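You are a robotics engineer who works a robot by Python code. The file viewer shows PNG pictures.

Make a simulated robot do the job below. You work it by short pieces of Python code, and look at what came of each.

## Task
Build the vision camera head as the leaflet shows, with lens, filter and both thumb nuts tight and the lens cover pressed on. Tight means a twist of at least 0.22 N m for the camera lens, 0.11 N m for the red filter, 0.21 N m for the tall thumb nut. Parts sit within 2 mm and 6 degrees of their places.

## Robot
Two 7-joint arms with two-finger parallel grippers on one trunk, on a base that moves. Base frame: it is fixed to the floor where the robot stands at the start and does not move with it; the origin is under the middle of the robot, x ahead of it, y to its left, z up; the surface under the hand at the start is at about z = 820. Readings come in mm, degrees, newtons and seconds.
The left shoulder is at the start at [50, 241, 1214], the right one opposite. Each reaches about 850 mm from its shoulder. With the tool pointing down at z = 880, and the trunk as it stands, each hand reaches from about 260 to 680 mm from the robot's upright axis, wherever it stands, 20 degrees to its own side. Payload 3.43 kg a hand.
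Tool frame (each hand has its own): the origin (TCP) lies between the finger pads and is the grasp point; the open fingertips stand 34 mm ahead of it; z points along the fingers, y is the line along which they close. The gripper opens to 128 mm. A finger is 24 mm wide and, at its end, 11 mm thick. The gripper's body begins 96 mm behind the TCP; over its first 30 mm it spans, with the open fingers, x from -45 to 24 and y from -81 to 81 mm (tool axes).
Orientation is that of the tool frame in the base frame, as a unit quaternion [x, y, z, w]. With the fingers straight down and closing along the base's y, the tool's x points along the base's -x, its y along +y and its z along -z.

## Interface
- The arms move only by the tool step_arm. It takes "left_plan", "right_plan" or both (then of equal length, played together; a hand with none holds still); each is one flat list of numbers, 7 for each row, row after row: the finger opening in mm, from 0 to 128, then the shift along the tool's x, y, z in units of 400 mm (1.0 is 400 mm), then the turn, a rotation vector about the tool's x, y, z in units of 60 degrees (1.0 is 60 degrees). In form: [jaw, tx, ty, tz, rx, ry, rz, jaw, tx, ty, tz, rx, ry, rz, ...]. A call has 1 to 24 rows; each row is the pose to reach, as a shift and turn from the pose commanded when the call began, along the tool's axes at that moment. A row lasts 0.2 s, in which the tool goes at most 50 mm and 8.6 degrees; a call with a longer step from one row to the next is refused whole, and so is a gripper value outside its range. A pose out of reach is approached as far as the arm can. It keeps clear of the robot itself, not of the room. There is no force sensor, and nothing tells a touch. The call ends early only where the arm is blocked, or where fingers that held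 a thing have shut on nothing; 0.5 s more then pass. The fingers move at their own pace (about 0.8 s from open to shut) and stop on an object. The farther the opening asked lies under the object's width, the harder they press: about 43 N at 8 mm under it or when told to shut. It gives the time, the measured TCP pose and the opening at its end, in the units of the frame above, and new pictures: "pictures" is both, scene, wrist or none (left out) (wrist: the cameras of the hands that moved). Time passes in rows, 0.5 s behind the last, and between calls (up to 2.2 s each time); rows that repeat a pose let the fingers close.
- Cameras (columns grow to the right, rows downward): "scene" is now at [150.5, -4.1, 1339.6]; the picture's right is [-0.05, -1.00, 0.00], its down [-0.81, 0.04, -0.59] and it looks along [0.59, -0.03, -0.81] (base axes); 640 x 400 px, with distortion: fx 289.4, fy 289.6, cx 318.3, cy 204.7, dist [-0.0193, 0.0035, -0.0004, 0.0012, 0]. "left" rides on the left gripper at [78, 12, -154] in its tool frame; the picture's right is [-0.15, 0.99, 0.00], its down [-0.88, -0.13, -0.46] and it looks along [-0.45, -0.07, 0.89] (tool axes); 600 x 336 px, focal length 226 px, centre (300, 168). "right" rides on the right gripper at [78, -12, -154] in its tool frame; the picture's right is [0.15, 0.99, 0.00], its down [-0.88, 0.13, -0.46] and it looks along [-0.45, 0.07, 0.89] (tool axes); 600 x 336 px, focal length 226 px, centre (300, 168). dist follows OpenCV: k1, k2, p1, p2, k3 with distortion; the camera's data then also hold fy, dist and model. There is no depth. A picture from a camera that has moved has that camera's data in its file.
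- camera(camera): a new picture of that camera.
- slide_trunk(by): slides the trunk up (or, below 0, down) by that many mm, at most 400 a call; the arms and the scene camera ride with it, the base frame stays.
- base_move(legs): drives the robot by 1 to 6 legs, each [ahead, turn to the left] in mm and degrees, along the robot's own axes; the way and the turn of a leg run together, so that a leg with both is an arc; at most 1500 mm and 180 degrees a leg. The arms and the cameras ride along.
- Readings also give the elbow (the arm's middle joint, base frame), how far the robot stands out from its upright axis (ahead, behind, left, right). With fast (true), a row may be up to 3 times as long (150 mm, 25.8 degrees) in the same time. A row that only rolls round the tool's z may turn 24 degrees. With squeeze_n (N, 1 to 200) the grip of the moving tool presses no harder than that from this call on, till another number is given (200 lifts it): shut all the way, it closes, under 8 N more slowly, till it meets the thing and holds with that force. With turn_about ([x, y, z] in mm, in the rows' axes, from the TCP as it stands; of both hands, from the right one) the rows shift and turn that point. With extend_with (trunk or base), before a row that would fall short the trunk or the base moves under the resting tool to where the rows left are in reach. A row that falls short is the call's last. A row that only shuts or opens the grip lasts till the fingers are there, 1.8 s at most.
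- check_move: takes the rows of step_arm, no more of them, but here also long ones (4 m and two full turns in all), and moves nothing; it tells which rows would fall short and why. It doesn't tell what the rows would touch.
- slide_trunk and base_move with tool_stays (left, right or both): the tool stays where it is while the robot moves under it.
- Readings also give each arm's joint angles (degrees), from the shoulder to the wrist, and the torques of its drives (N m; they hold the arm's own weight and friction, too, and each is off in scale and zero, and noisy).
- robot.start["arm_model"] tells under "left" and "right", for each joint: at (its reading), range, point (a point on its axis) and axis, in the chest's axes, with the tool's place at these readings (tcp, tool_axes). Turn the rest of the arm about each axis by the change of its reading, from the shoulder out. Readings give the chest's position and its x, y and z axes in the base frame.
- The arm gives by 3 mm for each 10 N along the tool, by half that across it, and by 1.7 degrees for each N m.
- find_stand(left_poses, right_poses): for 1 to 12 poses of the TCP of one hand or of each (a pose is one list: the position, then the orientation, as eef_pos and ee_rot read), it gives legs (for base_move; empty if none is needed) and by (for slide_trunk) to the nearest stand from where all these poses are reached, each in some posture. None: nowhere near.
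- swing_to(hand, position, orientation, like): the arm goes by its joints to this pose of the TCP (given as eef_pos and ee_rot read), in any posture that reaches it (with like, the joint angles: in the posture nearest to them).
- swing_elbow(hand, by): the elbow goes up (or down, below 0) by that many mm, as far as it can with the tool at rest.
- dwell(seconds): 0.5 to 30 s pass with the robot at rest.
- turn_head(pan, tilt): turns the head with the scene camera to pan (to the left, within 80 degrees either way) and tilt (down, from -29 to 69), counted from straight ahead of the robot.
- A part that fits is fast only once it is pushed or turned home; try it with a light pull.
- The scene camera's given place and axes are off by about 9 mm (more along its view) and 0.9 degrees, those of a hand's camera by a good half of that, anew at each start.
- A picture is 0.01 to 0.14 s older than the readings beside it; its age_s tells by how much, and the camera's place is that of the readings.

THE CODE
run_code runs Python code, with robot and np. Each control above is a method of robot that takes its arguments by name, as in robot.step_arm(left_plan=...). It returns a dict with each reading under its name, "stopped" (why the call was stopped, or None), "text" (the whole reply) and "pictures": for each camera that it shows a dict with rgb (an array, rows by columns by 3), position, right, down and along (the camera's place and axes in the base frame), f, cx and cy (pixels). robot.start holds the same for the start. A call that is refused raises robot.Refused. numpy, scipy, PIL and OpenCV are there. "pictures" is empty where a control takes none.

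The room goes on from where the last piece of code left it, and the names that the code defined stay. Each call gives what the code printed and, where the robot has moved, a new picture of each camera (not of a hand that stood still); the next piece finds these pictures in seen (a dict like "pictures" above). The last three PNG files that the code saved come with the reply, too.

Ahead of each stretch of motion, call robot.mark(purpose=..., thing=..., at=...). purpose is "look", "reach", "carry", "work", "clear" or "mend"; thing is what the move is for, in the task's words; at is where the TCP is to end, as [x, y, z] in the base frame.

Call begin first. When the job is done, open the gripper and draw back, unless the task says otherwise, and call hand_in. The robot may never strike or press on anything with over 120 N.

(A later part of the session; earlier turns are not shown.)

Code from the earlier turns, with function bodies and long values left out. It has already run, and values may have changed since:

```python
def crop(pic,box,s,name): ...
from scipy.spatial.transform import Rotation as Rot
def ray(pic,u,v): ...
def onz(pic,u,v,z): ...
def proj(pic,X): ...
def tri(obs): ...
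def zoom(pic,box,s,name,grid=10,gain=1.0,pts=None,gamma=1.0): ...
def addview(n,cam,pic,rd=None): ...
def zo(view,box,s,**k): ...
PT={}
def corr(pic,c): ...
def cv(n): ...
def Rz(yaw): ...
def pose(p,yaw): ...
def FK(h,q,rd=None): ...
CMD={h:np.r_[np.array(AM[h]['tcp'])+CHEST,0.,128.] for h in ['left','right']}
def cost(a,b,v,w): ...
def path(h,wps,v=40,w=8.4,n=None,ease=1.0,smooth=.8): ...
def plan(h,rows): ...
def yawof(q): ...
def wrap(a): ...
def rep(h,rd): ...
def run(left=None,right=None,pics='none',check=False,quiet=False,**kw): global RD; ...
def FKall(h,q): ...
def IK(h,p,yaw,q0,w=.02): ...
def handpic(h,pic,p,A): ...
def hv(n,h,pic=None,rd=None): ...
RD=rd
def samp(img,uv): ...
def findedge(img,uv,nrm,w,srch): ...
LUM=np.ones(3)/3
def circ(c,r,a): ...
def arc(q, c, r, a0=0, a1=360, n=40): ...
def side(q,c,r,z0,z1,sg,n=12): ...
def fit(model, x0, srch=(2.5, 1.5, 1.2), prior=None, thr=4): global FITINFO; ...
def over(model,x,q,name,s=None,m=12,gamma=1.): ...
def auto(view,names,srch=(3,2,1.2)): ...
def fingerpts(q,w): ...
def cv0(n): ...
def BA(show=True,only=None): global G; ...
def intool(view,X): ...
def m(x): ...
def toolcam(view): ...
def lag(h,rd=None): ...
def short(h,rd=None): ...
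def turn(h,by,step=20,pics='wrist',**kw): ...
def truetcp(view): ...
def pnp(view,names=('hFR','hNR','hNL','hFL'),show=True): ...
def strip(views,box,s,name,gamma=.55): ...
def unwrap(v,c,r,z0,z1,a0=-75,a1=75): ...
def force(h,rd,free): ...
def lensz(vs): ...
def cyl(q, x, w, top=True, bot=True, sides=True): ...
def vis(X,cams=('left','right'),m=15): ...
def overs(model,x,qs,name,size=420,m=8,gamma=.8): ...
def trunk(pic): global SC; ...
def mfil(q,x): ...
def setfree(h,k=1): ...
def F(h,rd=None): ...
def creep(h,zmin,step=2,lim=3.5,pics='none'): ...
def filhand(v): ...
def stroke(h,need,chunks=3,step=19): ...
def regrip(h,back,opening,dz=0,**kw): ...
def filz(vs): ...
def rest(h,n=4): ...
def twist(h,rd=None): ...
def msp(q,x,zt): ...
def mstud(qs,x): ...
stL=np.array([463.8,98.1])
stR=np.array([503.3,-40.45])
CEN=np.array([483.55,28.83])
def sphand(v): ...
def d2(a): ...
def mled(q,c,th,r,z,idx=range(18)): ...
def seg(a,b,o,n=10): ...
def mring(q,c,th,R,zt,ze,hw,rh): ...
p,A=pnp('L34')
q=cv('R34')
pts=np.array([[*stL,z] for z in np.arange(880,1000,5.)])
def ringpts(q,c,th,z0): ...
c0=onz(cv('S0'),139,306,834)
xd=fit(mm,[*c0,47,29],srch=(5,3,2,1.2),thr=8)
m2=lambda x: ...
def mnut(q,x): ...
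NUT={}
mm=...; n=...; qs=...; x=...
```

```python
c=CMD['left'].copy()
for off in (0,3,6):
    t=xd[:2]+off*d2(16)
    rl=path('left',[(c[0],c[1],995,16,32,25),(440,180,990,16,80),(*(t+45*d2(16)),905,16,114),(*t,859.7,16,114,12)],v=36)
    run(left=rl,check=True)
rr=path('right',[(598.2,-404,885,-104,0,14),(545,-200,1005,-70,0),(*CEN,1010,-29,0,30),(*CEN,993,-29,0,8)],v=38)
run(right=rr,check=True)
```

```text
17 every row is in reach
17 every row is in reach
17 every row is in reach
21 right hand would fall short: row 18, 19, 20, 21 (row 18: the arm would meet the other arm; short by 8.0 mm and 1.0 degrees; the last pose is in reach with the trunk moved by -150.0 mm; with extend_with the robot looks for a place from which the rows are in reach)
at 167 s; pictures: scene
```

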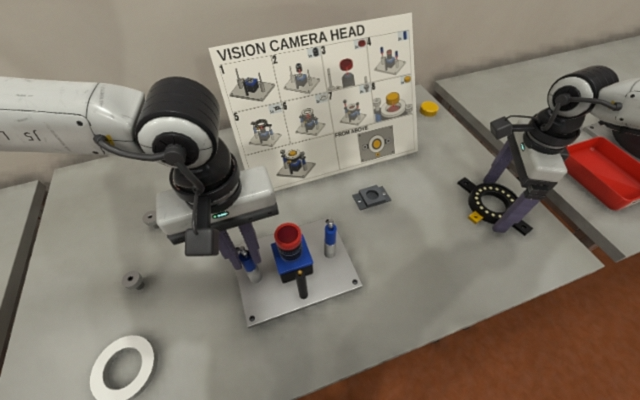

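```python
robot.mark(purpose="reach",thing="ring light",at=[598.2,-404,858])
cl=CMD['left'].copy();cr=CMD['right'].copy();cl[4]=32;cr[4]=0
rd=run([cl],[cr],squeeze_n=30,pics='wrist');hv('R36','right',rd['pictures']['right'])
assert 95<rd['right_width']<104
t=xd[:2]+1*d2(16)
rl=path('left',[(cl[0],cl[1],995,16,32,25),(440,180,990,16,80),(*(t+45*d2(16)),905,16,114),(*t,859.7,16,114,12)],v=36)
run(rl,rr,check=True)
robot.mark(purpose="carry",thing="ring light",at=[*CEN,960])
rr=path('right',[(598.2,-404,885,-104,0,14),(545,-200,1005,-70,0),(*CEN,1010,-29,0,30),(*CEN,993,-29,0,8)],v=38)
rd=run(rl,rr)
```

```text
l cmd [463.9  98.2 937.   16.   32. ] rd [-0.3  0.  -0.3] fk [-0.45  0.09  0.1 ] dyaw 0.10 0.06 tilt [-0.02  0.11] [ 0.03 -0.01] w 32.4 
    q [94.5, 32.0, -103.8, 117.4, -91.9, 78.1, -78.8] tq [9.59, 0.44, 4.68, 1.25, -0.17, -0.04, 0.1] 
r cmd [ 598.2 -404.   858.  -104.     0. ] rd [ 0.1 -0.4 -0.4] fk [-0.38 -0.28  0.23] dyaw -0.22 -0.22 tilt [0.09 0.07] [ 0.17 -0.03] w 99.4 
    q [82.3, 57.6, -101.7, 79.1, -90.8, 71.2, -53.7] tq [14.03, 1.15, 6.37, 0.4, 0.0, -0.05, 0.06] 
21 every row is in reach
l cmd [329.68 296.69 859.7   16.   114.  ] rd [0.32 1.01 0.5 ] fk [-0.3   0.79  0.67] dyaw -0.02 -0.12 tilt [-0.13  0.1 ] [-0.17  0.13] w 113.4 
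    q [84.6, 82.7, -119.3, 143.7, -119.4, 71.1, -97.9] tq [3.77, 1.95, 3.0, 2.83, 0.01, -0.13, 0.16] 
r cmd [483.55  28.83 993.   -29.     0.  ] rd [-0.95 -0.33 -1.3 ] fk [-0.46  0.28 -0.21] dyaw -0.07 -0.07 tilt [-0.22  0.06] [-0.14  0.18] w 99.4 
    q [94.9, 9.1, -93.4, 97.5, -85.4, 86.6, -62.8] tq [15.16, 0.52, 7.62, -0.34, 0.07, -0.01, -0.04]
at 173 s; pictures: scene, right, left
```

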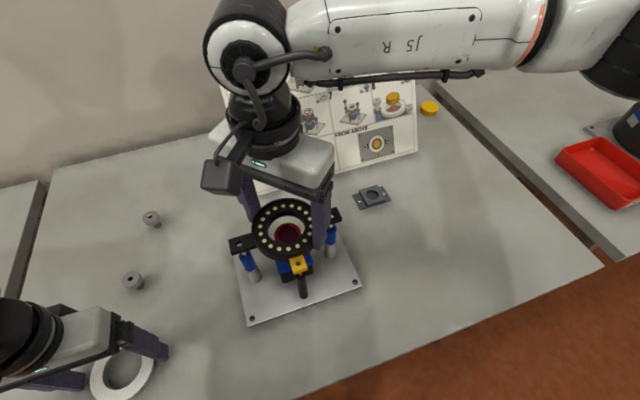

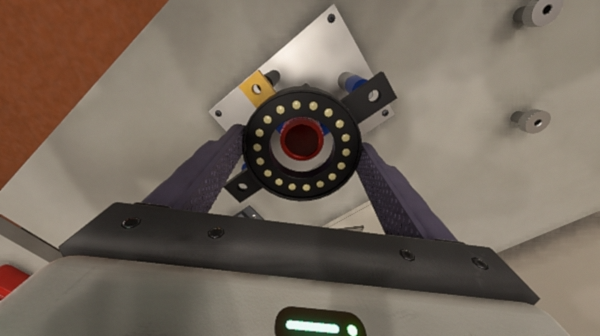

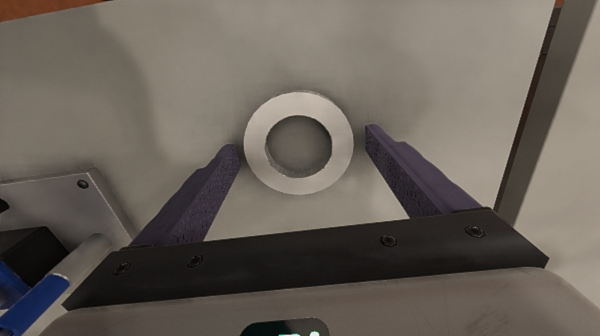

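```python
print(trunk(seen['scene']));hv('L37','left');hv('R37','right');pnp('L37');pnp('R37')
def mled6(q,x,r=3.25):
    Rm=Rot.from_rotvec(np.radians([x[4],x[5],0])).as_matrix()
    return [(q,arc(q,x[:3]+Rm@[*(38*d2(x[3]+20*i)),0],r,n=10),-LUM) for i in range(18)]
q=cv('R34');print('on table',fit(lambda x:mled6(q,x),[598.2,-404,834.7,31,0,0]),FITINFO)
q=cv('R37');x0=[*CEN,969.6,106,0,0]
print('hand',fit(lambda x:mled6(q,x),x0),FITINFO)
print('scene',fit(lambda x:mled6(SC,x),x0),FITINFO)
x=fit(lambda x:mled6(q,x)+mled6(SC,x),x0);print('both',x,FITINFO)
print('errL',x[:2]+72*d2(x[3])-stL,'errR',x[:2]-72*d2(x[3])-stR,'pin',x[:2]+60*d2(x[3]+90)-PT['pin'][:2])
print('filter',fit(lambda x:mfil(q,[x[0],x[1],944.7]),CEN),FITINFO)
zoom(q,(210,60,410,210),6,'a.png',pts=ringpts(q,x[:2],x[3],x[2]-14.3),gamma=.5)
zoom(SC,(220,190,350,290),9,'b.png',pts=ringpts(SC,x[:2],x[3],x[2]-14.3),gamma=.5)
```

```text
5.71345829418465
L37 0 true [329.53 297.09 860.17] -cmd [-0.15  0.39  0.47] dyaw -0.07 tilt [-0.15  0.11] cost 0.0
R37 3 true [483.34  28.91 992.51] -cmd [-0.21  0.08 -0.49] dyaw -0.07 tilt [-0.18  0.12] cost 0.1
on table [ 598.59 -403.35  835.48   30.96   -0.21    0.12] {'n': 180, 'med': 0.09, 'sd': array([0.03, 0.07, 0.18, 0.06, 0.21, 0.21])}
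hand [482.61  29.24 969.68 106.09  -0.15   0.22] {'n': 180, 'med': 0.1, 'sd': array([0.07, 0.04, 0.2 , 0.07, 0.24, 0.24])}
scene [482.69  29.16 969.82 106.08  -0.18   0.18] {'n': 177, 'med': 0.1, 'sd': array([0.53, 0.12, 0.83, 0.12, 0.28, 0.29])}
both [482.61  29.23 969.78 106.09  -0.12   0.2 ] {'n': 358, 'med': 0.1, 'sd': array([0.06, 0.03, 0.13, 0.06, 0.18, 0.15])}
errL [-1.15  0.31] errR [-0.73  0.5 ] pin [-0.8   0.47]
filter [483.6   29.01] {'n': 80, 'med': 0.2, 'sd': array([0.07, 0.08])}
at 173 s; pictures: a.png, b.png
```

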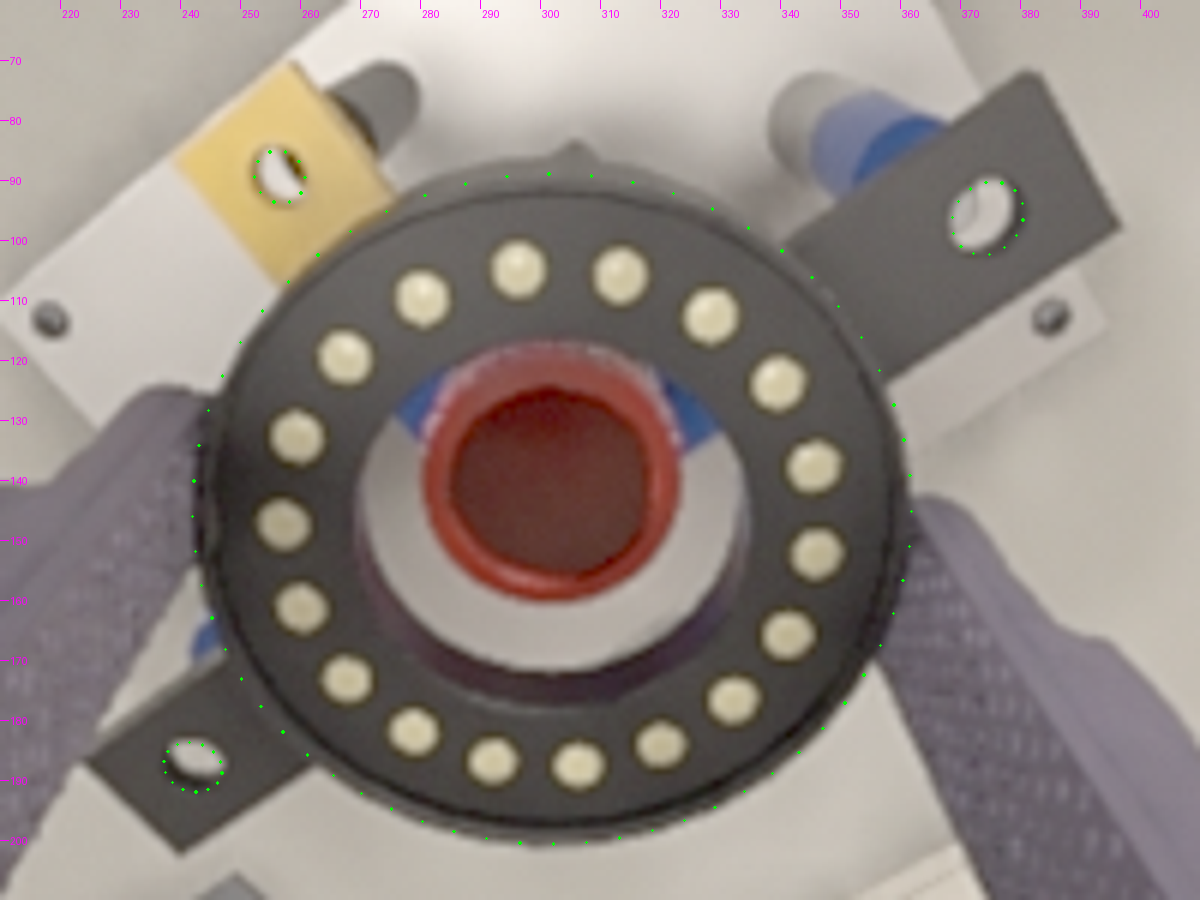

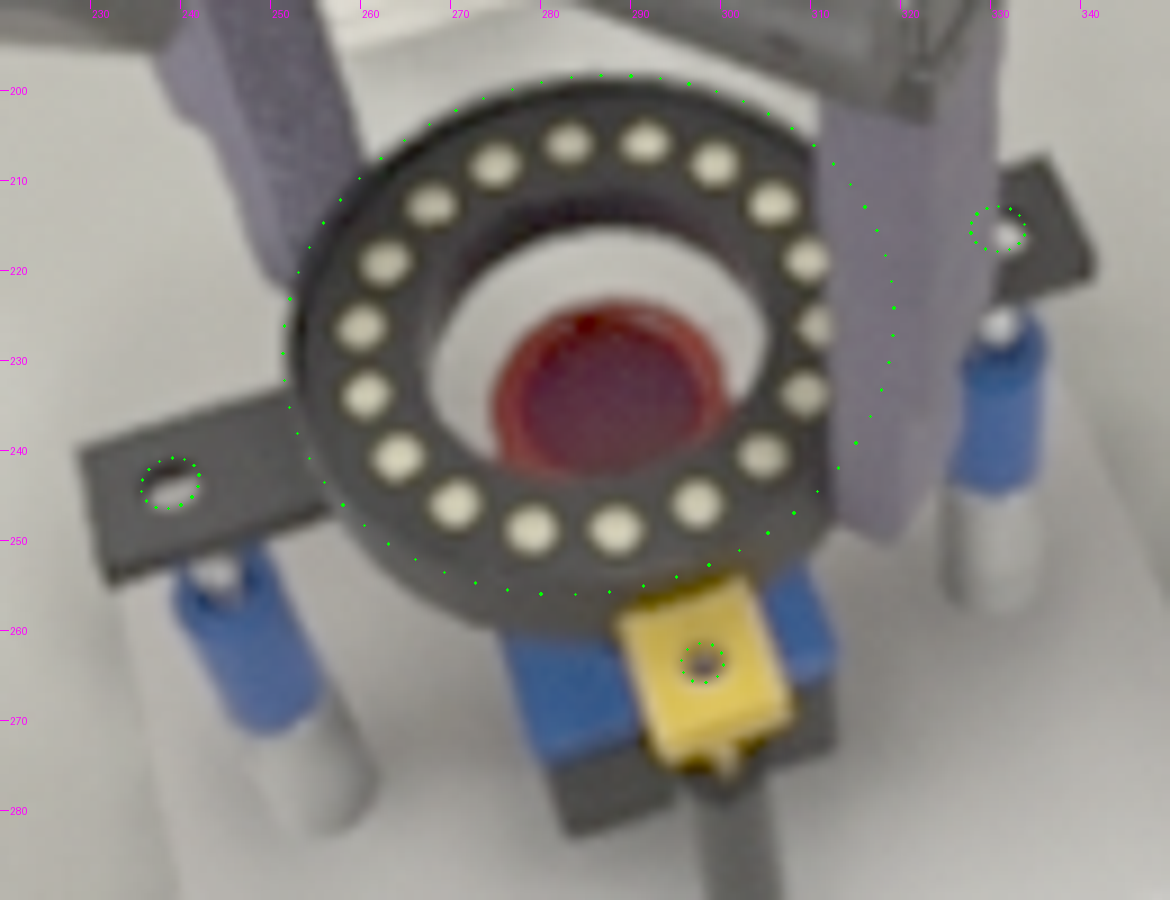

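```python
setfree('right');t=CEN+[.85,-.4];y=-29.15
rd=run(right=path('right',[(*t,987,y,0,5),(*t,979,y,0,4)],ease=.6));print(F('right'))
assert F('right')[2]<4
rd=run(right=path('right',[(*t,964,y,0,6)],ease=.6));print(F('right'))
if F('right')[2]<5: print(creep('right',955,step=2,lim=7))
```

```text
r cmd [484.4   28.43 979.   -29.15   0.  ] rd [-0.4  -0.63 -0.6 ] fk [ 0.13  0.17 -0.23] dyaw 0.08 0.08 tilt [-0.22  0.06] [-0.18  0.06] w 99.4 
    q [93.6, 9.0, -94.6, 97.2, -86.8, 85.5, -63.0] tq [15.0, 0.26, 7.68, -0.23, 0.13, 0.07, -0.03] 
[ 0.3   0.23 -0.09]
r cmd [484.4   28.43 964.   -29.15   0.  ] rd [-0.5   0.27 -1.  ] fk [ 0.4  -0.05  0.39] dyaw -0.03 -0.05 tilt [-0.22  0.06] [-0.12  0.02] w 99.4 
    q [92.3, 8.9, -95.8, 97.1, -88.3, 84.3, -62.8] tq [15.32, -0.18, 7.48, 0.03, -0.08, -0.05, -0.04] 
[-0.34 -0.25  0.36]
z 962.0 yaw -29 fk [0.31 0.28 0.65] rd [ 1.5  -0.23 -0.1 ] dyaw 0.08 -0.04 tilt [-0.11  0.03] w 99.4 J7 -62.8 tq [15.3, -0.12, 7.55, 0.01, 0.03, 0.03, 0.0]
     F [ 0.05  0.04 -0.07]
z 960.0 yaw -29 fk [0.15 0.15 0.36] rd [ 0.9  -0.63  0.  ] dyaw -0.03 -0.02 tilt [-0.19  0.17] w 99.4 J7 -62.8 tq [14.68, 0.24, 7.44, 0.48, -0.01, -0.02, -0.05]
     F [ 0.02 -0.12  1.07]
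z 958.0 yaw -29 fk [ 0.46 -0.4   2.36] rd [ 0.9  -0.63  2.  ] dyaw -0.03 -0.01 tilt [-0.08  0.14] w 99.4 J7 -62.8 tq [13.55, -0.35, 6.12, -0.08, -0.09, -0.12, -0.02]
     F [-0.4  -0.56  5.23]
z 956.0 yaw -29 fk [0.43 0.   3.77] rd [ 0.7  -0.63  4.  ] dyaw -0.14 -0.00 tilt [0.06 0.22] w 99.4 J7 -62.8 tq [10.88, -0.61, 4.37, 0.67, 0.34, -0.43, 0.07]
     F [ 1.19 -1.72 11.66]
True
at 177 s; pictures: scene, right
```

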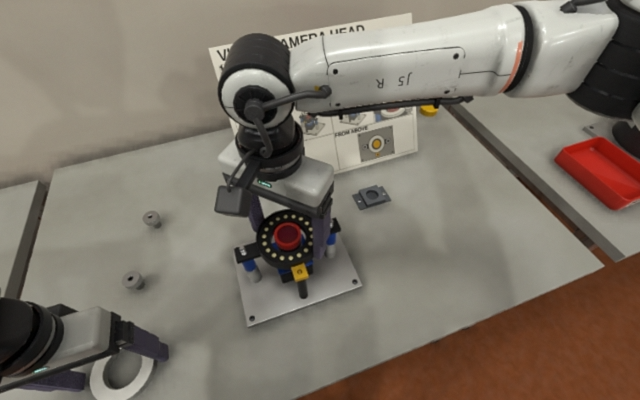

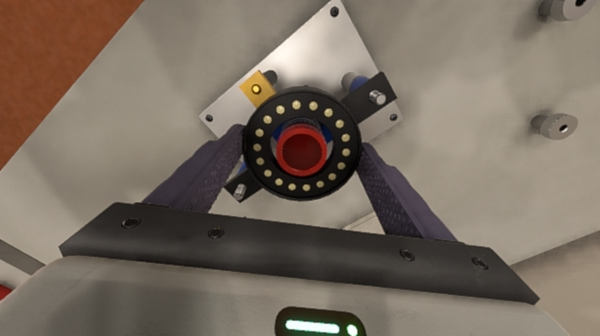

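```python
print(trunk(seen['scene']));hv('R38','right');pnp('R38');q=cv('R38')
x=fit(lambda x:mled6(q,x)+mled6(SC,x),[*CEN,936.8,106,0,0]);print('both',x,FITINFO)
zoom(q,(210,60,410,210),6,'a.png',gamma=.5)
def mdif(q,x,arcs=((0,360),)): return [(q,arc(q,x[:3],47.1,a,b,n=60),-LUM) for a,b in arcs]+[(q,arc(q,x[:3],29,n=60),LUM)]
q=cv('L37');x=fit(lambda x:mdif(q,x),xd[:3]);print(x,FITINFO,intool('L37',x))
x=fit(lambda x:mdif(q,[*x,833.6]),xd[:2]);print(x,FITINFO,intool('L37',[*x,833.6]))
# lip of the ring
qs=[cv(v) for v in ('R30','R34','R33')]
cs=[fit(lambda x:mled6(q,[x[0],x[1],834.9,x[2],0,0]),[598.3,-404,31])[:2] for q in qs]
mm=lambda x:sum([[(q,arc(q,[*c,x[0]],x[1],150,210,20),LUM),(q,arc(q,[*c,x[0]],x[2],150,210,20),LUM),(q,arc(q,[*c,x[3]],x[2],150,210,20),-LUM)] for q,c in zip(qs,cs)],[])
print(fit(mm,[838,50,47.6,834.4],srch=(1.2,1,1),thr=2,prior=lambda x:[(x[1]-50)*5,(x[3]-834.4)*2]),FITINFO)
```

```text
5.142451058964521
R38 3 true [484.73  28.54 959.81] -cmd [0.33 0.11 3.81] dyaw -0.03 tilt [0.   0.21] cost 1.1
both [484.05  28.93 937.17 106.    -0.02   0.03] {'n': 357, 'med': 0.1, 'sd': array([0.06, 0.03, 0.14, 0.06, 0.19, 0.17])}
[328.26 295.61 833.7 ] {'n': 120, 'med': 0.2, 'sd': array([0.08, 0.05, 0.16])} [ 1.58 -1.14 26.47]
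[328.29 295.61] {'n': 120, 'med': 0.19, 'sd': array([0.05, 0.05])} [ 1.55 -1.15 26.57]
[838.67  50.74  47.55 835.43] {'n': 154, 'med': 0.11, 'sd': array([0.18, 0.18, 0.14, 0.15])}
at 177 s; pictures: a.png
```

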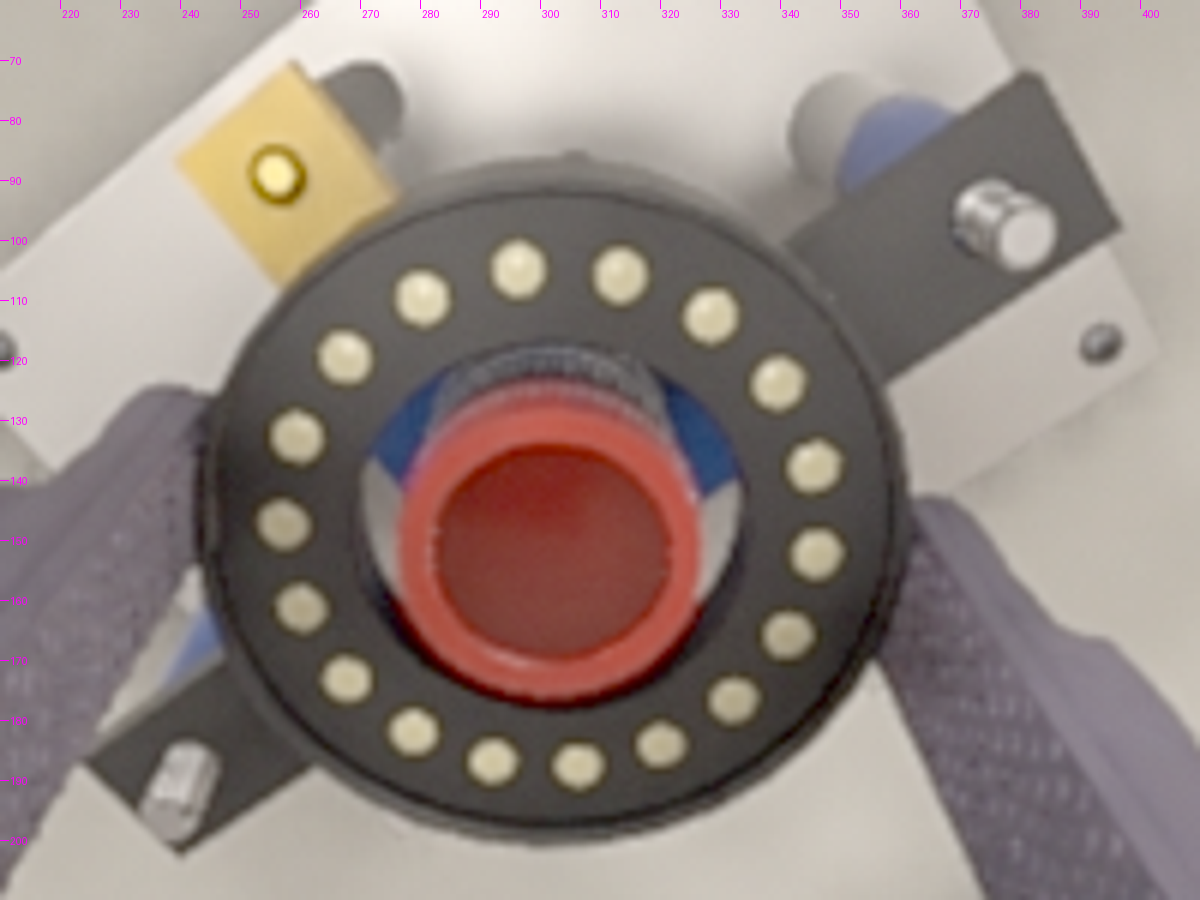

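```python
robot.mark(purpose="reach",thing="diffuser ring",at=[329.7,296.7,859.7])
cl=CMD['left'].copy();cr=CMD['right'].copy();cl[4]=0;cr[4]=112
rd=run([cl],[cr],squeeze_n=22,pics='wrist');hv('L39','left',rd['pictures']['left'])
assert 90<rd['left_width']<98
rr=path('right',[(cr[0],cr[1],1000,cr[3],112,20),(510,-70,1010,-22,100),(620,-350,1000,0,70)],v=42)
rl=path('left',[(*(cl[:2]+25*d2(10)),885,16,0,12),(410,240,985,30,0),(*CEN,1005,61,0,28),(*CEN,990,61,0,7)],v=32)
run(rl,rr,check=True)
robot.mark(purpose="carry",thing="diffuser ring",at=[*CEN,976])
rd=run(rl,rr)
```

```text
l cmd [329.68 296.69 859.7   16.     0.  ] rd [0.52 0.81 0.5 ] fk [-0.14  0.33  0.35] dyaw -0.02 -0.12 tilt [0. 0.] [-0.13  0.03] w 92.9 
    q [84.5, 82.7, -119.2, 143.7, -119.4, 71.0, -97.9] tq [3.39, 1.79, 2.91, 3.17, 0.01, -0.22, 0.09] 
r cmd [484.4   28.43 956.   -29.15 112.  ] rd [-0.2   0.07 -0.5 ] fk [-0.77 -0.15 -0.83] dyaw -0.14 0.04 tilt [0.06 0.22] [0.05 0.19] w 112.3 
    q [91.5, 9.0, -96.5, 97.5, -89.4, 83.4, -62.5] tq [15.01, 0.28, 6.85, 0.15, 0.09, 0.03, 0.0] 
20 every row is in reach
l cmd [483.55  28.83 990.    61.     0.  ] rd [-0.95  0.07 -0.1 ] fk [-0.15  0.33 -0.53] dyaw -0.43 -0.23 tilt [-0.02  0.26] [0.01 0.21] w 92.9 
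    q [100.1, 18.9, -99.6, 106.0, -82.5, 81.6, -33.5] tq [10.14, 0.03, 5.65, -0.17, -0.08, -0.09, 0.14] 
r cmd [ 620. -350. 1000.    0.   70.] rd [-0.9  0.7 -0.4] fk [-0.22  0.36 -1.23] dyaw 0.23 0.21 tilt [-0.23 -0.12] [-0.22 -0.1 ] w 70.4 
    q [94.6, 52.9, -94.0, 81.8, -87.2, 90.3, -151.4] tq [14.93, -0.53, 6.67, 0.05, 0.1, 0.06, 0.0]
at 183 s; pictures: scene, right, left
```

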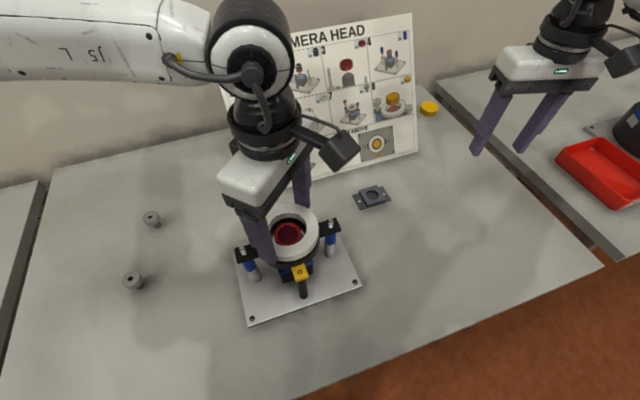

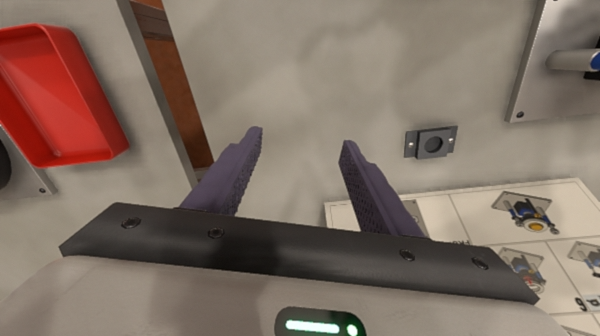

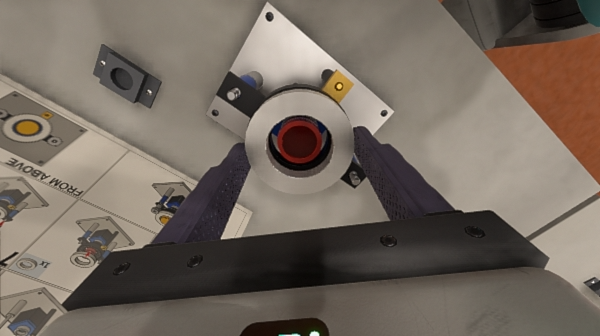

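```python
print(trunk(seen['scene']));hv('L40','left');hv('R40','right');p,A=pnp('L40');pnp('R40');q=cv('L40')
def mdif2(q,x,aa): return [(q,arc(q,x[:3],47.1,a,b,n=30),-LUM) for a,b in aa]+[(q,arc(q,x[:3],29,-85,85,n=40),LUM)]
for v in ('L37','L39','L40'):
    qq=toolcam(v);print(v,fit(lambda x:mdif2(qq,[*x,-26.5],[(95,265)]),[-1,0]),FITINFO)
mm=lambda x:mdif2(q,x,[(95,265)])+mdif2(SC,x,[(95,150)])
x=fit(mm,[*CEN,963.5]);print(x,FITINFO)
xd2=fit(lambda x:mdif2(q,[*x,p[2]-26.5],[(95,265)]),CEN);print(xd2,FITINFO)
def mr(x):
    c=x[:2];th=x[2];u=d2(th);w=d2(th+90);o=[]
    for qq,es in ((q,(-1,)),(SC,(1,-1))):
        for e in es:
            for sg in (1,-1):
                P0=c+e*75*u+sg*12*w;far=(qq['position'][:2]-P0)@(sg*w)<0;z=928.3 if far else 922.2
                o.append((qq,seg([*(c+e*60*u+sg*x[3]*w),z],[*(c+e*82*u+sg*x[3]*w),z],[*(sg*w),0]),LUM))
            far=(qq['position'][:2]-(c+e*85*u))@(e*u)<0;z=928.3 if far else 922.2
            o.append((qq,seg([*(c+e*x[4]*u-9*w),z],[*(c+e*x[4]*u+9*w),z],[*(e*u),0]),LUM))
    o.append((q,arc(q,[*c,922.2],50,-25,20,20),LUM))
    return o
xr3=fit(mr,[484,28.9,106,12,85],srch=(1.5,1.2));print('ring',xr3,FITINFO)
print('filter',fit(lambda x:mfil(q,[x[0],x[1],944.7])[:1],CEN),FITINFO)
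overs(lambda _:mm(x)+mr(xr3),x,[q,SC],'a.png',820,gamma=.6)
```

```text
6.044933001020893
L40 3 true [483.17  28.86 989.88] -cmd [-0.38  0.03 -0.12] dyaw -0.31 tilt [0.   0.23] cost 0.3
R40 1 true [ 619.79 -350.19  999.47] -cmd [-0.21 -0.19 -0.53] dyaw 0.22 tilt [-0.23 -0.11] cost 0.0
L37 [-1.61 -1.1 ] {'n': 70, 'med': 0.11, 'sd': array([0.07, 0.06])}
L39 [-1.78  0.02] {'n': 70, 'med': 0.19, 'sd': array([0.07, 0.07])}
L40 [-1.59 -0.1 ] {'n': 65, 'med': 0.18, 'sd': array([0.07, 0.07])}
[482.34  27.38 964.19] {'n': 124, 'med': 0.11, 'sd': array([0.09, 0.07, 0.18])}
[482.45  27.55] {'n': 65, 'med': 0.2, 'sd': array([0.07, 0.08])}
ring [484.55  28.86 105.84  12.18  86.17] {'n': 108, 'med': 0.11, 'sd': array([0.08, 0.07, 0.07, 0.07, 0.08])}
filter [483.73  28.53] {'n': 40, 'med': 0.1, 'sd': array([0.09, 0.09])}
at 183 s; pictures: a.png
```

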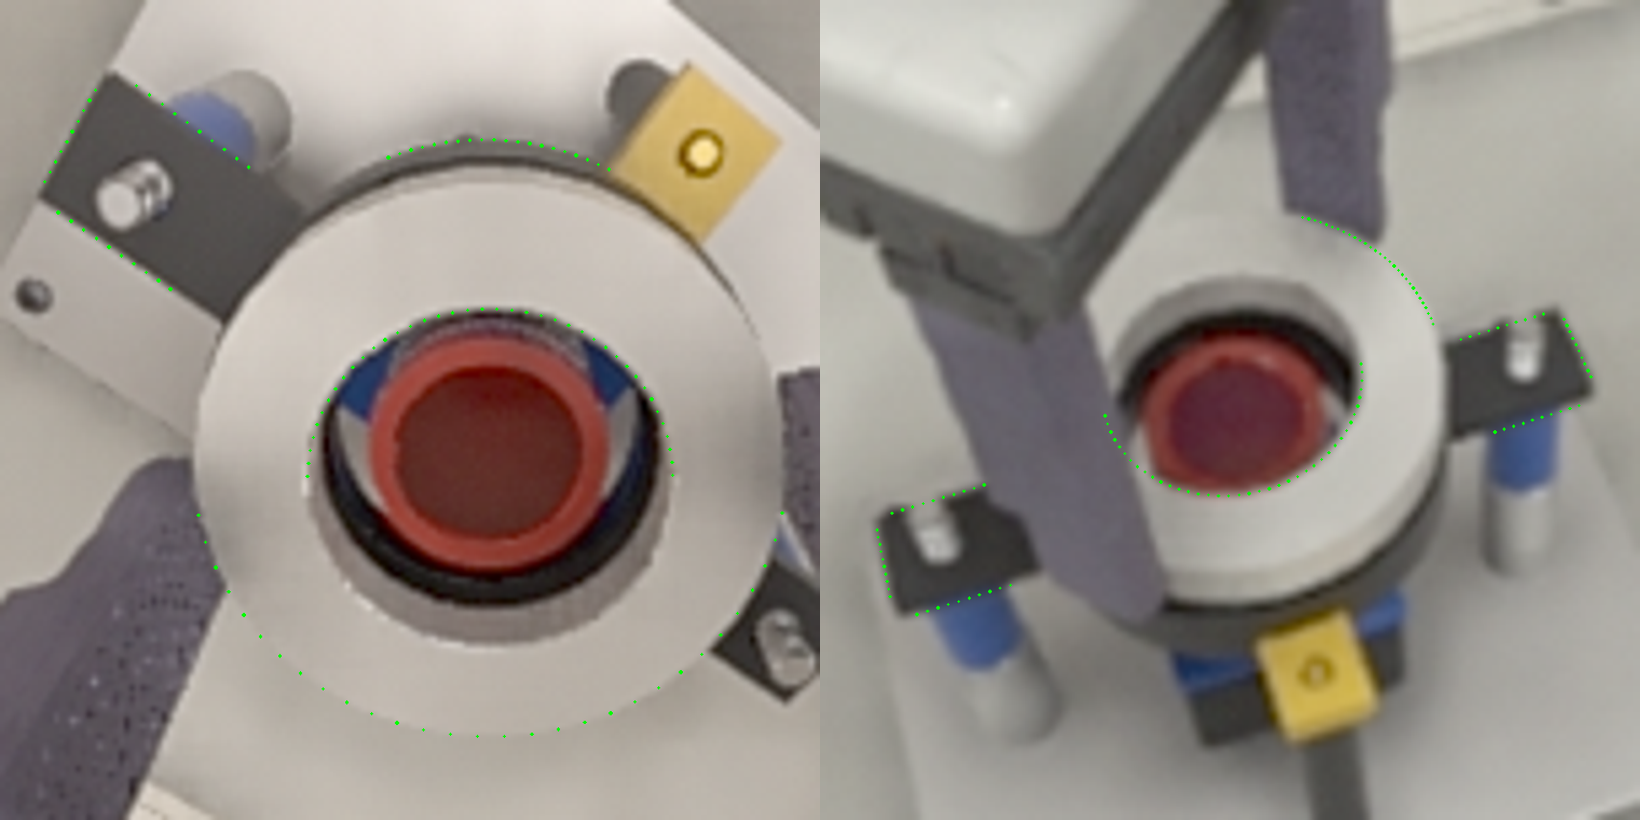

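```python
setfree('left');t=CEN+[1.5,1.35];y=61
rd=run(left=path('left',[(*t,985,y,0,4),(*t,980.5,y,0,4)],ease=.6));print(F('left'));setfree('left',2)
print(creep('left',972,step=2.1,lim=8))
```

```text
l cmd [485.05  30.18 980.5   61.     0.  ] rd [0.35 0.32 0.3 ] fk [ 0.19 -0.21  1.  ] dyaw -0.43 -0.39 tilt [-0.06  0.1 ] [-0.03  0.21] w 92.9 
    q [99.2, 18.9, -100.3, 105.7, -83.5, 80.9, -33.9] tq [10.75, -0.1, 5.79, 0.43, -0.26, -0.18, 0.14] 
[-0.47  0.3  -0.5 ]
z 978.4 yaw 61 fk [ 0.07 -0.01  0.84] rd [-0.25 -0.08  0.9 ] dyaw -0.43 -0.29 tilt [-0.02  0.26] w 92.9 J7 -33.8 tq [10.17, 0.07, 5.27, 0.24, -0.16, -0.19, 0.13]
     F [0.01 0.15 1.21]
z 976.3 yaw 61 fk [ 0.43 -0.25  1.21] rd [-0.75 -0.28 -0.1 ] dyaw -0.43 -0.32 tilt [-0.06  0.1 ] w 92.9 J7 -33.8 tq [10.23, 1.16, 5.72, 0.68, -0.21, -0.2, 0.11]
     F [-0.1   0.06  0.37]
z 974.2 yaw 61 fk [ 0.59 -0.22  2.78] rd [-0.75 -0.28  2.  ] dyaw -0.43 -0.23 tilt [-0.06  0.1 ] w 92.9 J7 -33.8 tq [7.68, -0.99, 3.64, 0.01, -0.33, -0.3, 0.1]
     F [-0.63  0.71  8.11]
True
at 186 s; pictures: scene, left
```

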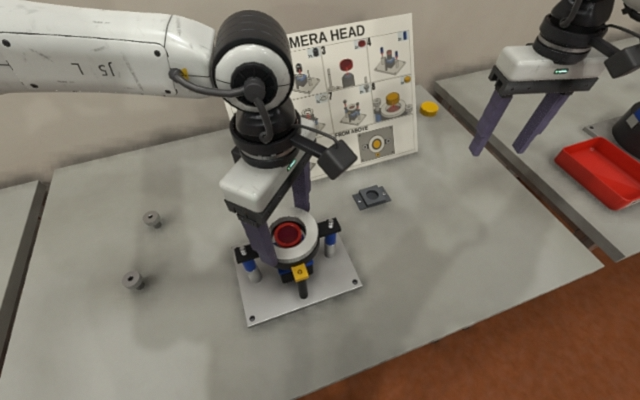

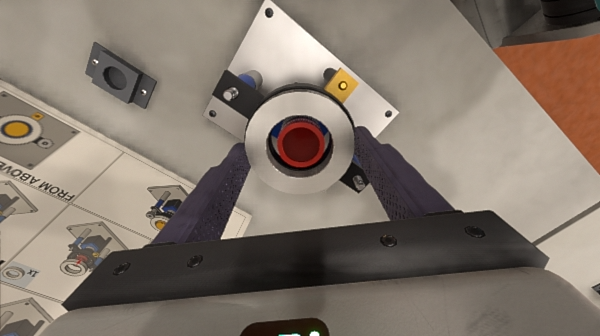

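```python
print(trunk(seen['scene']));hv('L41','left');pnp('L41');q=cv('L41')
x=fit(lambda x:mdif2(q,x,[(95,265)])+mdif2(SC,x,[(95,150)]),[*CEN,949.7]);print(x,FITINFO)
assert x[2]<951.2
print(IK('left',(*stR,1000),260,RD['left_joint angles']),IK('left',(*stL,1000),260,RD['left_joint angles']))
robot.mark(purpose="clear",thing="diffuser ring",at=[*CEN,1005])
c=CMD['left'].copy();c[4]=106
run(left=[c],quiet=True)
n=NUT['nut1'][:2]
rl=path('left',[(c[0],c[1],1005,61,106,16),(520,130,1005,100,80),(*n,915,165,50),(*n,878.5,165,48,12)],v=36)
run(left=rl,check=True)
robot.mark(purpose="reach",thing="tall thumb nut",at=[*n,878.5])
rd=run(left=rl)
```

```text
5.603787324249253
L41 3 true [485.56  30.21 976.92] -cmd [0.51 0.03 2.72] dyaw -0.31 tilt [-0.06  0.11] cost 0.6
[484.67  28.52 951.26] {'n': 130, 'med': 0.1, 'sd': array([0.08, 0.07, 0.17])}
Traceback (most recent call last):
  File "code66", line 4, in <module>
    assert x[2]<951.2
           ^^^^^^^^^^
AssertionError
at 186 s; pictures: none, as the robot has not moved
```

```python
print(IK('left',(*stR,1000),260,[100,15,-100,100,-80,80,150]),IK('left',(*stL,1000),260,[100,15,-100,100,-80,80,150]))
n=NUT['nut1'][:2]
robot.mark(purpose="clear",thing="diffuser ring",at=[*CEN,1005])
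c=CMD['left'].copy();c[4]=106
run(left=[c],quiet=True)
rl=path('left',[(c[0],c[1],1005,61,106,16),(520,130,1005,100,80),(*n,915,165,50),(*n,878.5,165,48,12)],v=36)
run(left=rl,check=True)
robot.mark(purpose="reach",thing="tall thumb nut",at=[*n,878.5])
rd=run(left=rl)
```

```text
(array([101.46,   5.74, -99.77,  91.18, -78.65,  81.32, 163.61]), np.float64(0.002127122362810458), array([ 450.69,  252.63, 1277.42])) (array([ 104.14,   32.33, -101.99,  117.86,  -81.38,   80.7 ,  163.57]), np.float64(0.004285722897702408), array([ 410.92,  390.51, 1281.57]))
20 every row is in reach
l cmd [599.12 318.45 878.5  165.    48.  ] rd [1.88 0.65 0.7 ] fk [1.03 0.86 2.57] dyaw -0.06 -0.03 tilt [-0.02 -0.11] [ 0.02 -0.1 ] w 49.8 
    q [91.4, 50.3, -110.8, 86.4, -87.7, 70.3, 20.5] tq [10.6, -0.6, 5.48, 0.55, -0.15, -0.18, 0.15]
at 191 s; pictures: scene, left
```

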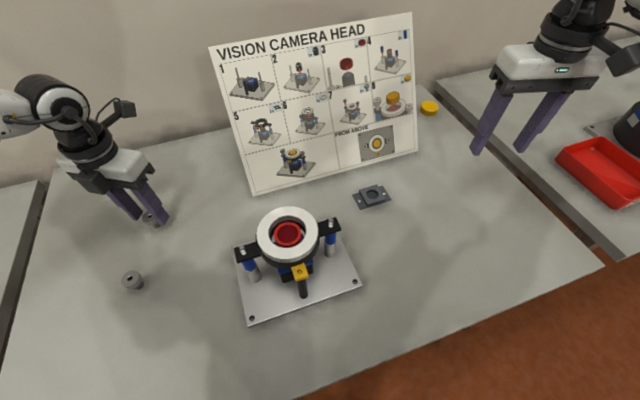

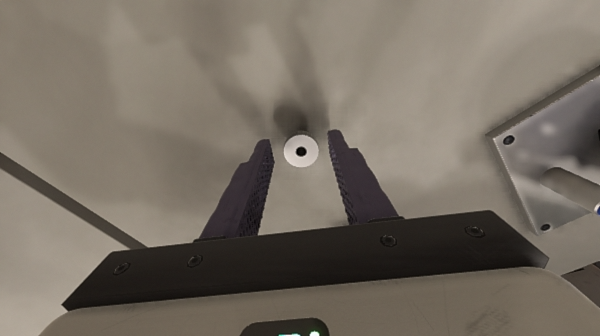

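```python
print(trunk(seen['scene']));hv('L42','left');p,A=pnp('L42');q=cv('L42');short('left')
def mnut2(q,x,rh=4.3): return [(q,arc(q,x[:3],15,110,250,25),None),(q,arc(q,x[:3],rh,n=24),LUM)]
x=fit(lambda x:mnut2(q,[x[0],x[1],854.2],x[2]),[*n,4.3]);print(x,FITINFO,intool('L42',[x[0],x[1],854.2]))
def tilted(q,c,r,tx,ty,a0,a1,n):
    Rm=Rot.from_rotvec(np.radians([tx,ty,0])).as_matrix();return tuple((p-c)@Rm.T+c for p in arc(q,c,r,a0,a1,n))
md=lambda x:[(SC,tilted(SC,x[:3],47.1,x[3],x[4],95,265,60),-LUM),(SC,tilted(SC,x[:3],29,x[3],x[4],0,360,60),LUM),(SC,tilted(SC,x[:3],47.1,x[3],x[4],-80,80,60),-LUM)]
xx=fit(md,[*CEN,951,0,0],srch=(1.5,1.2));print(xx,FITINFO)
zoom(SC,(225,195,350,305),9,'a.png',gamma=.7)
overs(lambda _:mnut2(q,[x[0],x[1],854.2],x[2]),x,[q],'b.png',700,m=25)
```

```text
4.1605811528144585
L42 0 true [599.63 318.88 879.06] -cmd [0.51 0.43 0.56] dyaw -0.04 tilt [ 0.   -0.11] cost 0.0
z 878.5 yaw 165 fk [1.03 0.86 1.12] rd [1.88 0.65 0.7 ] dyaw -0.06 -0.03 tilt [-0.02 -0.11] w 49.8 J7 20.5 tq [10.6, -0.6, 5.48, 0.55, -0.15, -0.18, 0.15]
[598.76 318.3    4.56] {'n': 49, 'med': 0.09, 'sd': array([0.06, 0.07, 0.06])} [-0.7   0.74 24.86]
[484.2   28.39 952.12  -0.12   0.46] {'n': 180, 'med': 0.11, 'sd': array([0.51, 0.11, 0.85, 0.27, 0.32])}
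at 191 s; pictures: a.png, b.png
```

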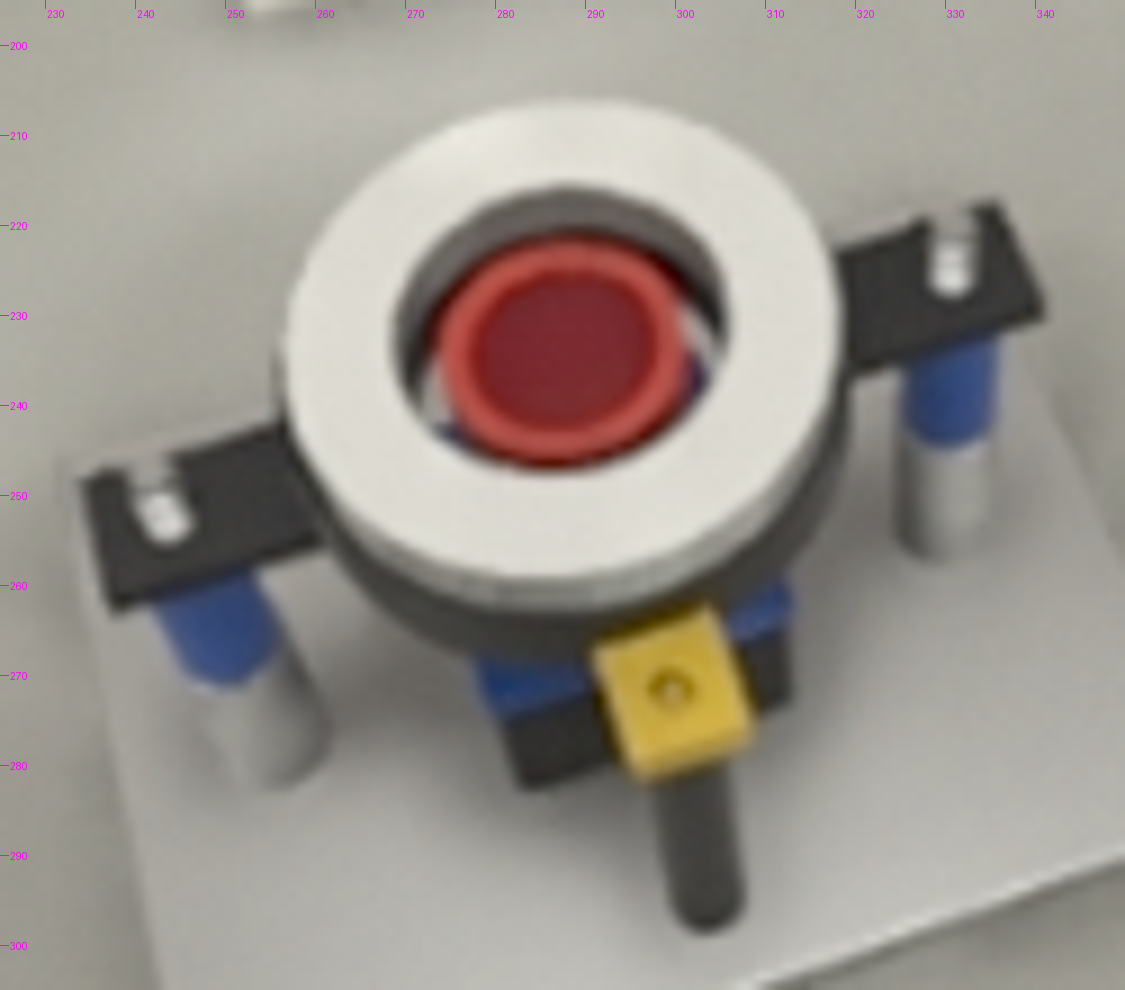

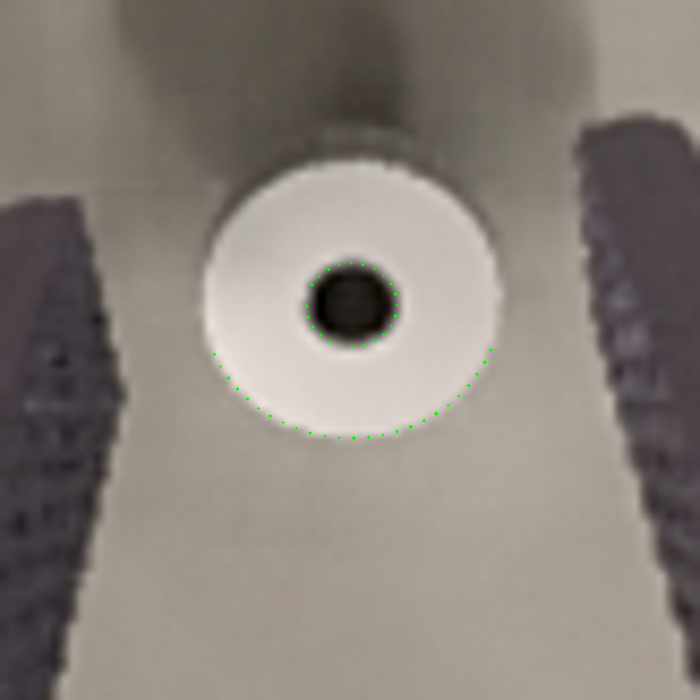

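```python
c=CMD['left']+[-.7,-.5,-.4,0,0]
rd=run(left=[[*c[:4],42],[*c[:4],0]],squeeze_n=28,pics='wrist');hv('L43','left',rd['pictures']['left'])
assert 26<rd['left_width']<33
rl=path('left',[(c[0],c[1],900,165,0,14),(560,180,1025,205,0),(*stR,1030,260,0,30),(*stR,1012,260,0,8)],v=36)
run(left=rl,check=True)
robot.mark(purpose="carry",thing="tall thumb nut",at=[*stR,1000])
rd=run(left=rl,pics='both')
print(trunk(rd['pictures']['scene']));hv('L44','left',rd['pictures']['left']);p,A=pnp('L44')
def nuthand(v,z=-24.5):
    q=toolcam(v);return fit(lambda x:mnut2(q,[x[0],x[1],z],4.5),[0,0],srch=(2,1.2)),FITINFO['med']
for v in ('L42','L43','L44'): print(nuthand(v))
print(intool('L44',[*stR,945.7]))
pts=np.array([[*stR,z] for z in np.arange(928,992,4.)])
zoom(SC,(305,175,360,245),12,'a.png',pts=proj(SC,pts),gamma=.7)
strip(['L43','L44'],(265,105,335,180),10,'b.png',.7)
```

```text
l cmd [598.42 317.95 878.1  165.     0.  ] rd [0.28 0.95 1.6 ] fk [0.45 1.52 0.91] dyaw -0.06 0.03 tilt [ 0. -0.] [-0.01  0.04] w 28.5 
    q [91.4, 50.4, -110.9, 86.7, -87.9, 70.3, 20.8] tq [10.96, -0.24, 5.28, 0.38, -0.17, -0.14, 0.03] 
19 every row is in reach
l cmd [ 503.3   -40.45 1012.    260.      0.  ] rd [ 0.   -0.25  0.1 ] fk [-0.02  0.29 -0.95] dyaw 0.02 0.11 tilt [-0.09 -0.07] [-0.14 -0.1 ] w 28.5 
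    q [107.7, 4.9, -104.6, 91.0, -72.0, 77.2, 161.9] tq [10.88, 1.82, 4.78, -1.51, -0.15, -0.17, 0.11] 
4.981279823962555
L44 2 true [ 503.43  -40.75 1011.45] -cmd [ 0.13 -0.3  -0.55] dyaw 0.05 tilt [-0.11 -0.09] cost 0.2
(array([0.54, 0.77]), 0.1)
(array([-0.13,  0.  ]), 0.08)
(array([-0.24,  0.05]), 0.12)
[ 0.39 -0.07 65.75]
at 197 s; pictures: scene, left, a.png, b.png
```

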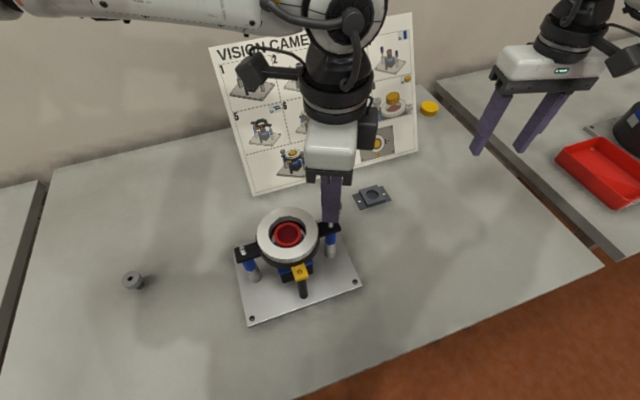

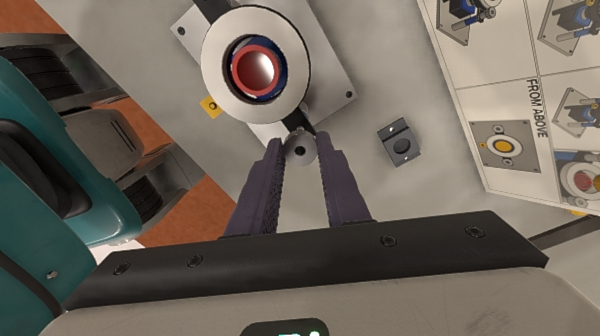

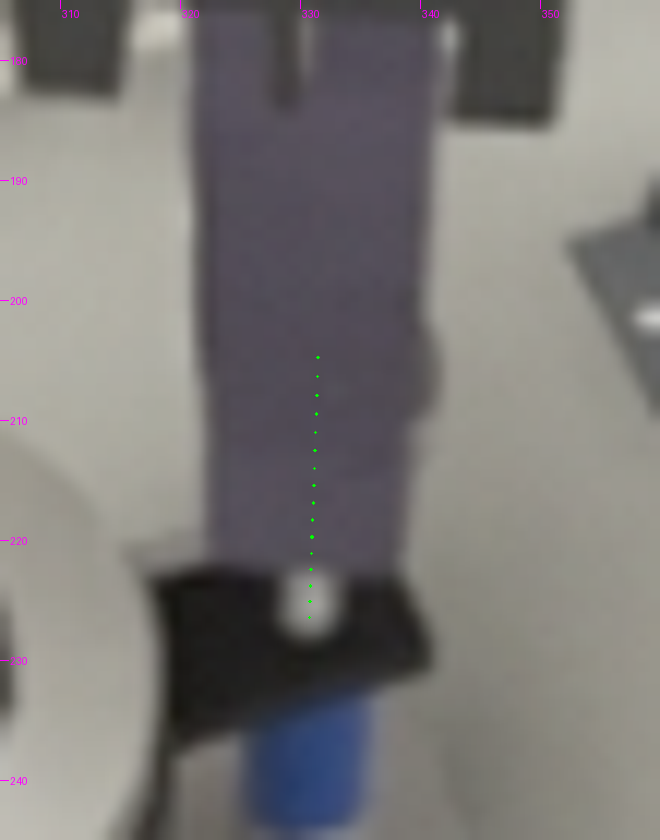

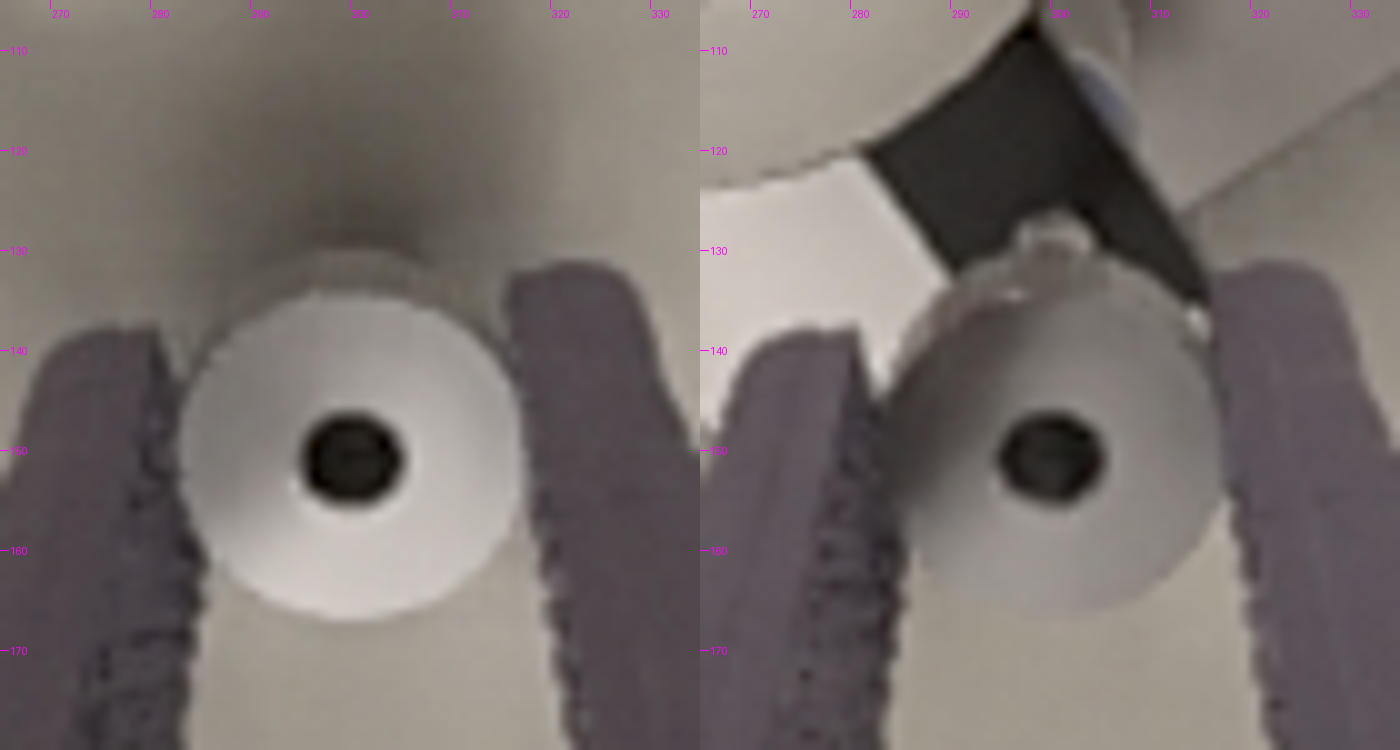

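```python
t=stR+[.1,.1]
rd=run(left=path('left',[(*t,1004.5,260,0,4)],ease=.6));setfree('left',2)
print(creep('left',988,step=2.5,lim=3.5))
```

```text
l cmd [ 503.4   -40.35 1004.5   260.      0.  ] rd [0.9  0.65 0.5 ] fk [-0.11  0.54  0.04] dyaw 0.02 0.05 tilt [-0.09 -0.07] [-0.07 -0.04] w 28.5 
    q [107.1, 4.8, -105.2, 91.2, -72.7, 76.5, 162.1] tq [10.64, 2.85, 5.36, -0.5, -0.19, -0.18, 0.2] 
z 1002.0 yaw 260 fk [-0.52  0.02 -0.51] rd [0.9  0.05 0.  ] dyaw 0.02 0.07 tilt [0. 0.] w 28.5 J7 162.2 tq [10.9, 1.75, 5.39, -0.57, -0.21, -0.11, 0.13]
     F [ 0.14 -0.12 -0.34]
z 999.5 yaw 260 fk [1.05 0.32 0.01] rd [1.6  0.25 0.5 ] dyaw 0.02 0.06 tilt [-0.09 -0.07] w 28.5 J7 162.0 tq [10.79, 1.75, 5.29, -1.04, -0.2, -0.05, 0.0]
     F [ 0.08 -0.33 -0.38]
z 997.0 yaw 260 fk [ 0.72  0.3  -0.08] rd [1.1  0.25 1.4 ] dyaw 0.02 -0.04 tilt [0. 0.] w 28.5 J7 162.1 tq [10.72, 1.11, 5.02, -0.88, -0.23, -0.17, 0.06]
     F [-0.03  0.16  0.65]
z 994.5 yaw 260 fk [ 0.11  0.32 -0.64] rd [-0.   -0.75 -0.6 ] dyaw 0.02 0.07 tilt [-0.09 -0.07] w 28.5 J7 162.3 tq [11.16, 2.6, 5.81, -0.86, -0.24, -0.26, 0.11]
     F [-0.18  0.3  -1.4 ]
z 992.0 yaw 260 fk [0.11 0.32 1.86] rd [-0.   -0.75  1.9 ] dyaw 0.02 0.07 tilt [0. 0.] w 28.5 J7 162.3 tq [9.65, 1.43, 4.01, -1.13, -0.35, -0.36, 0.07]
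     F [-0.78  0.7   4.  ]
True
at 200 s; pictures: scene, left
```

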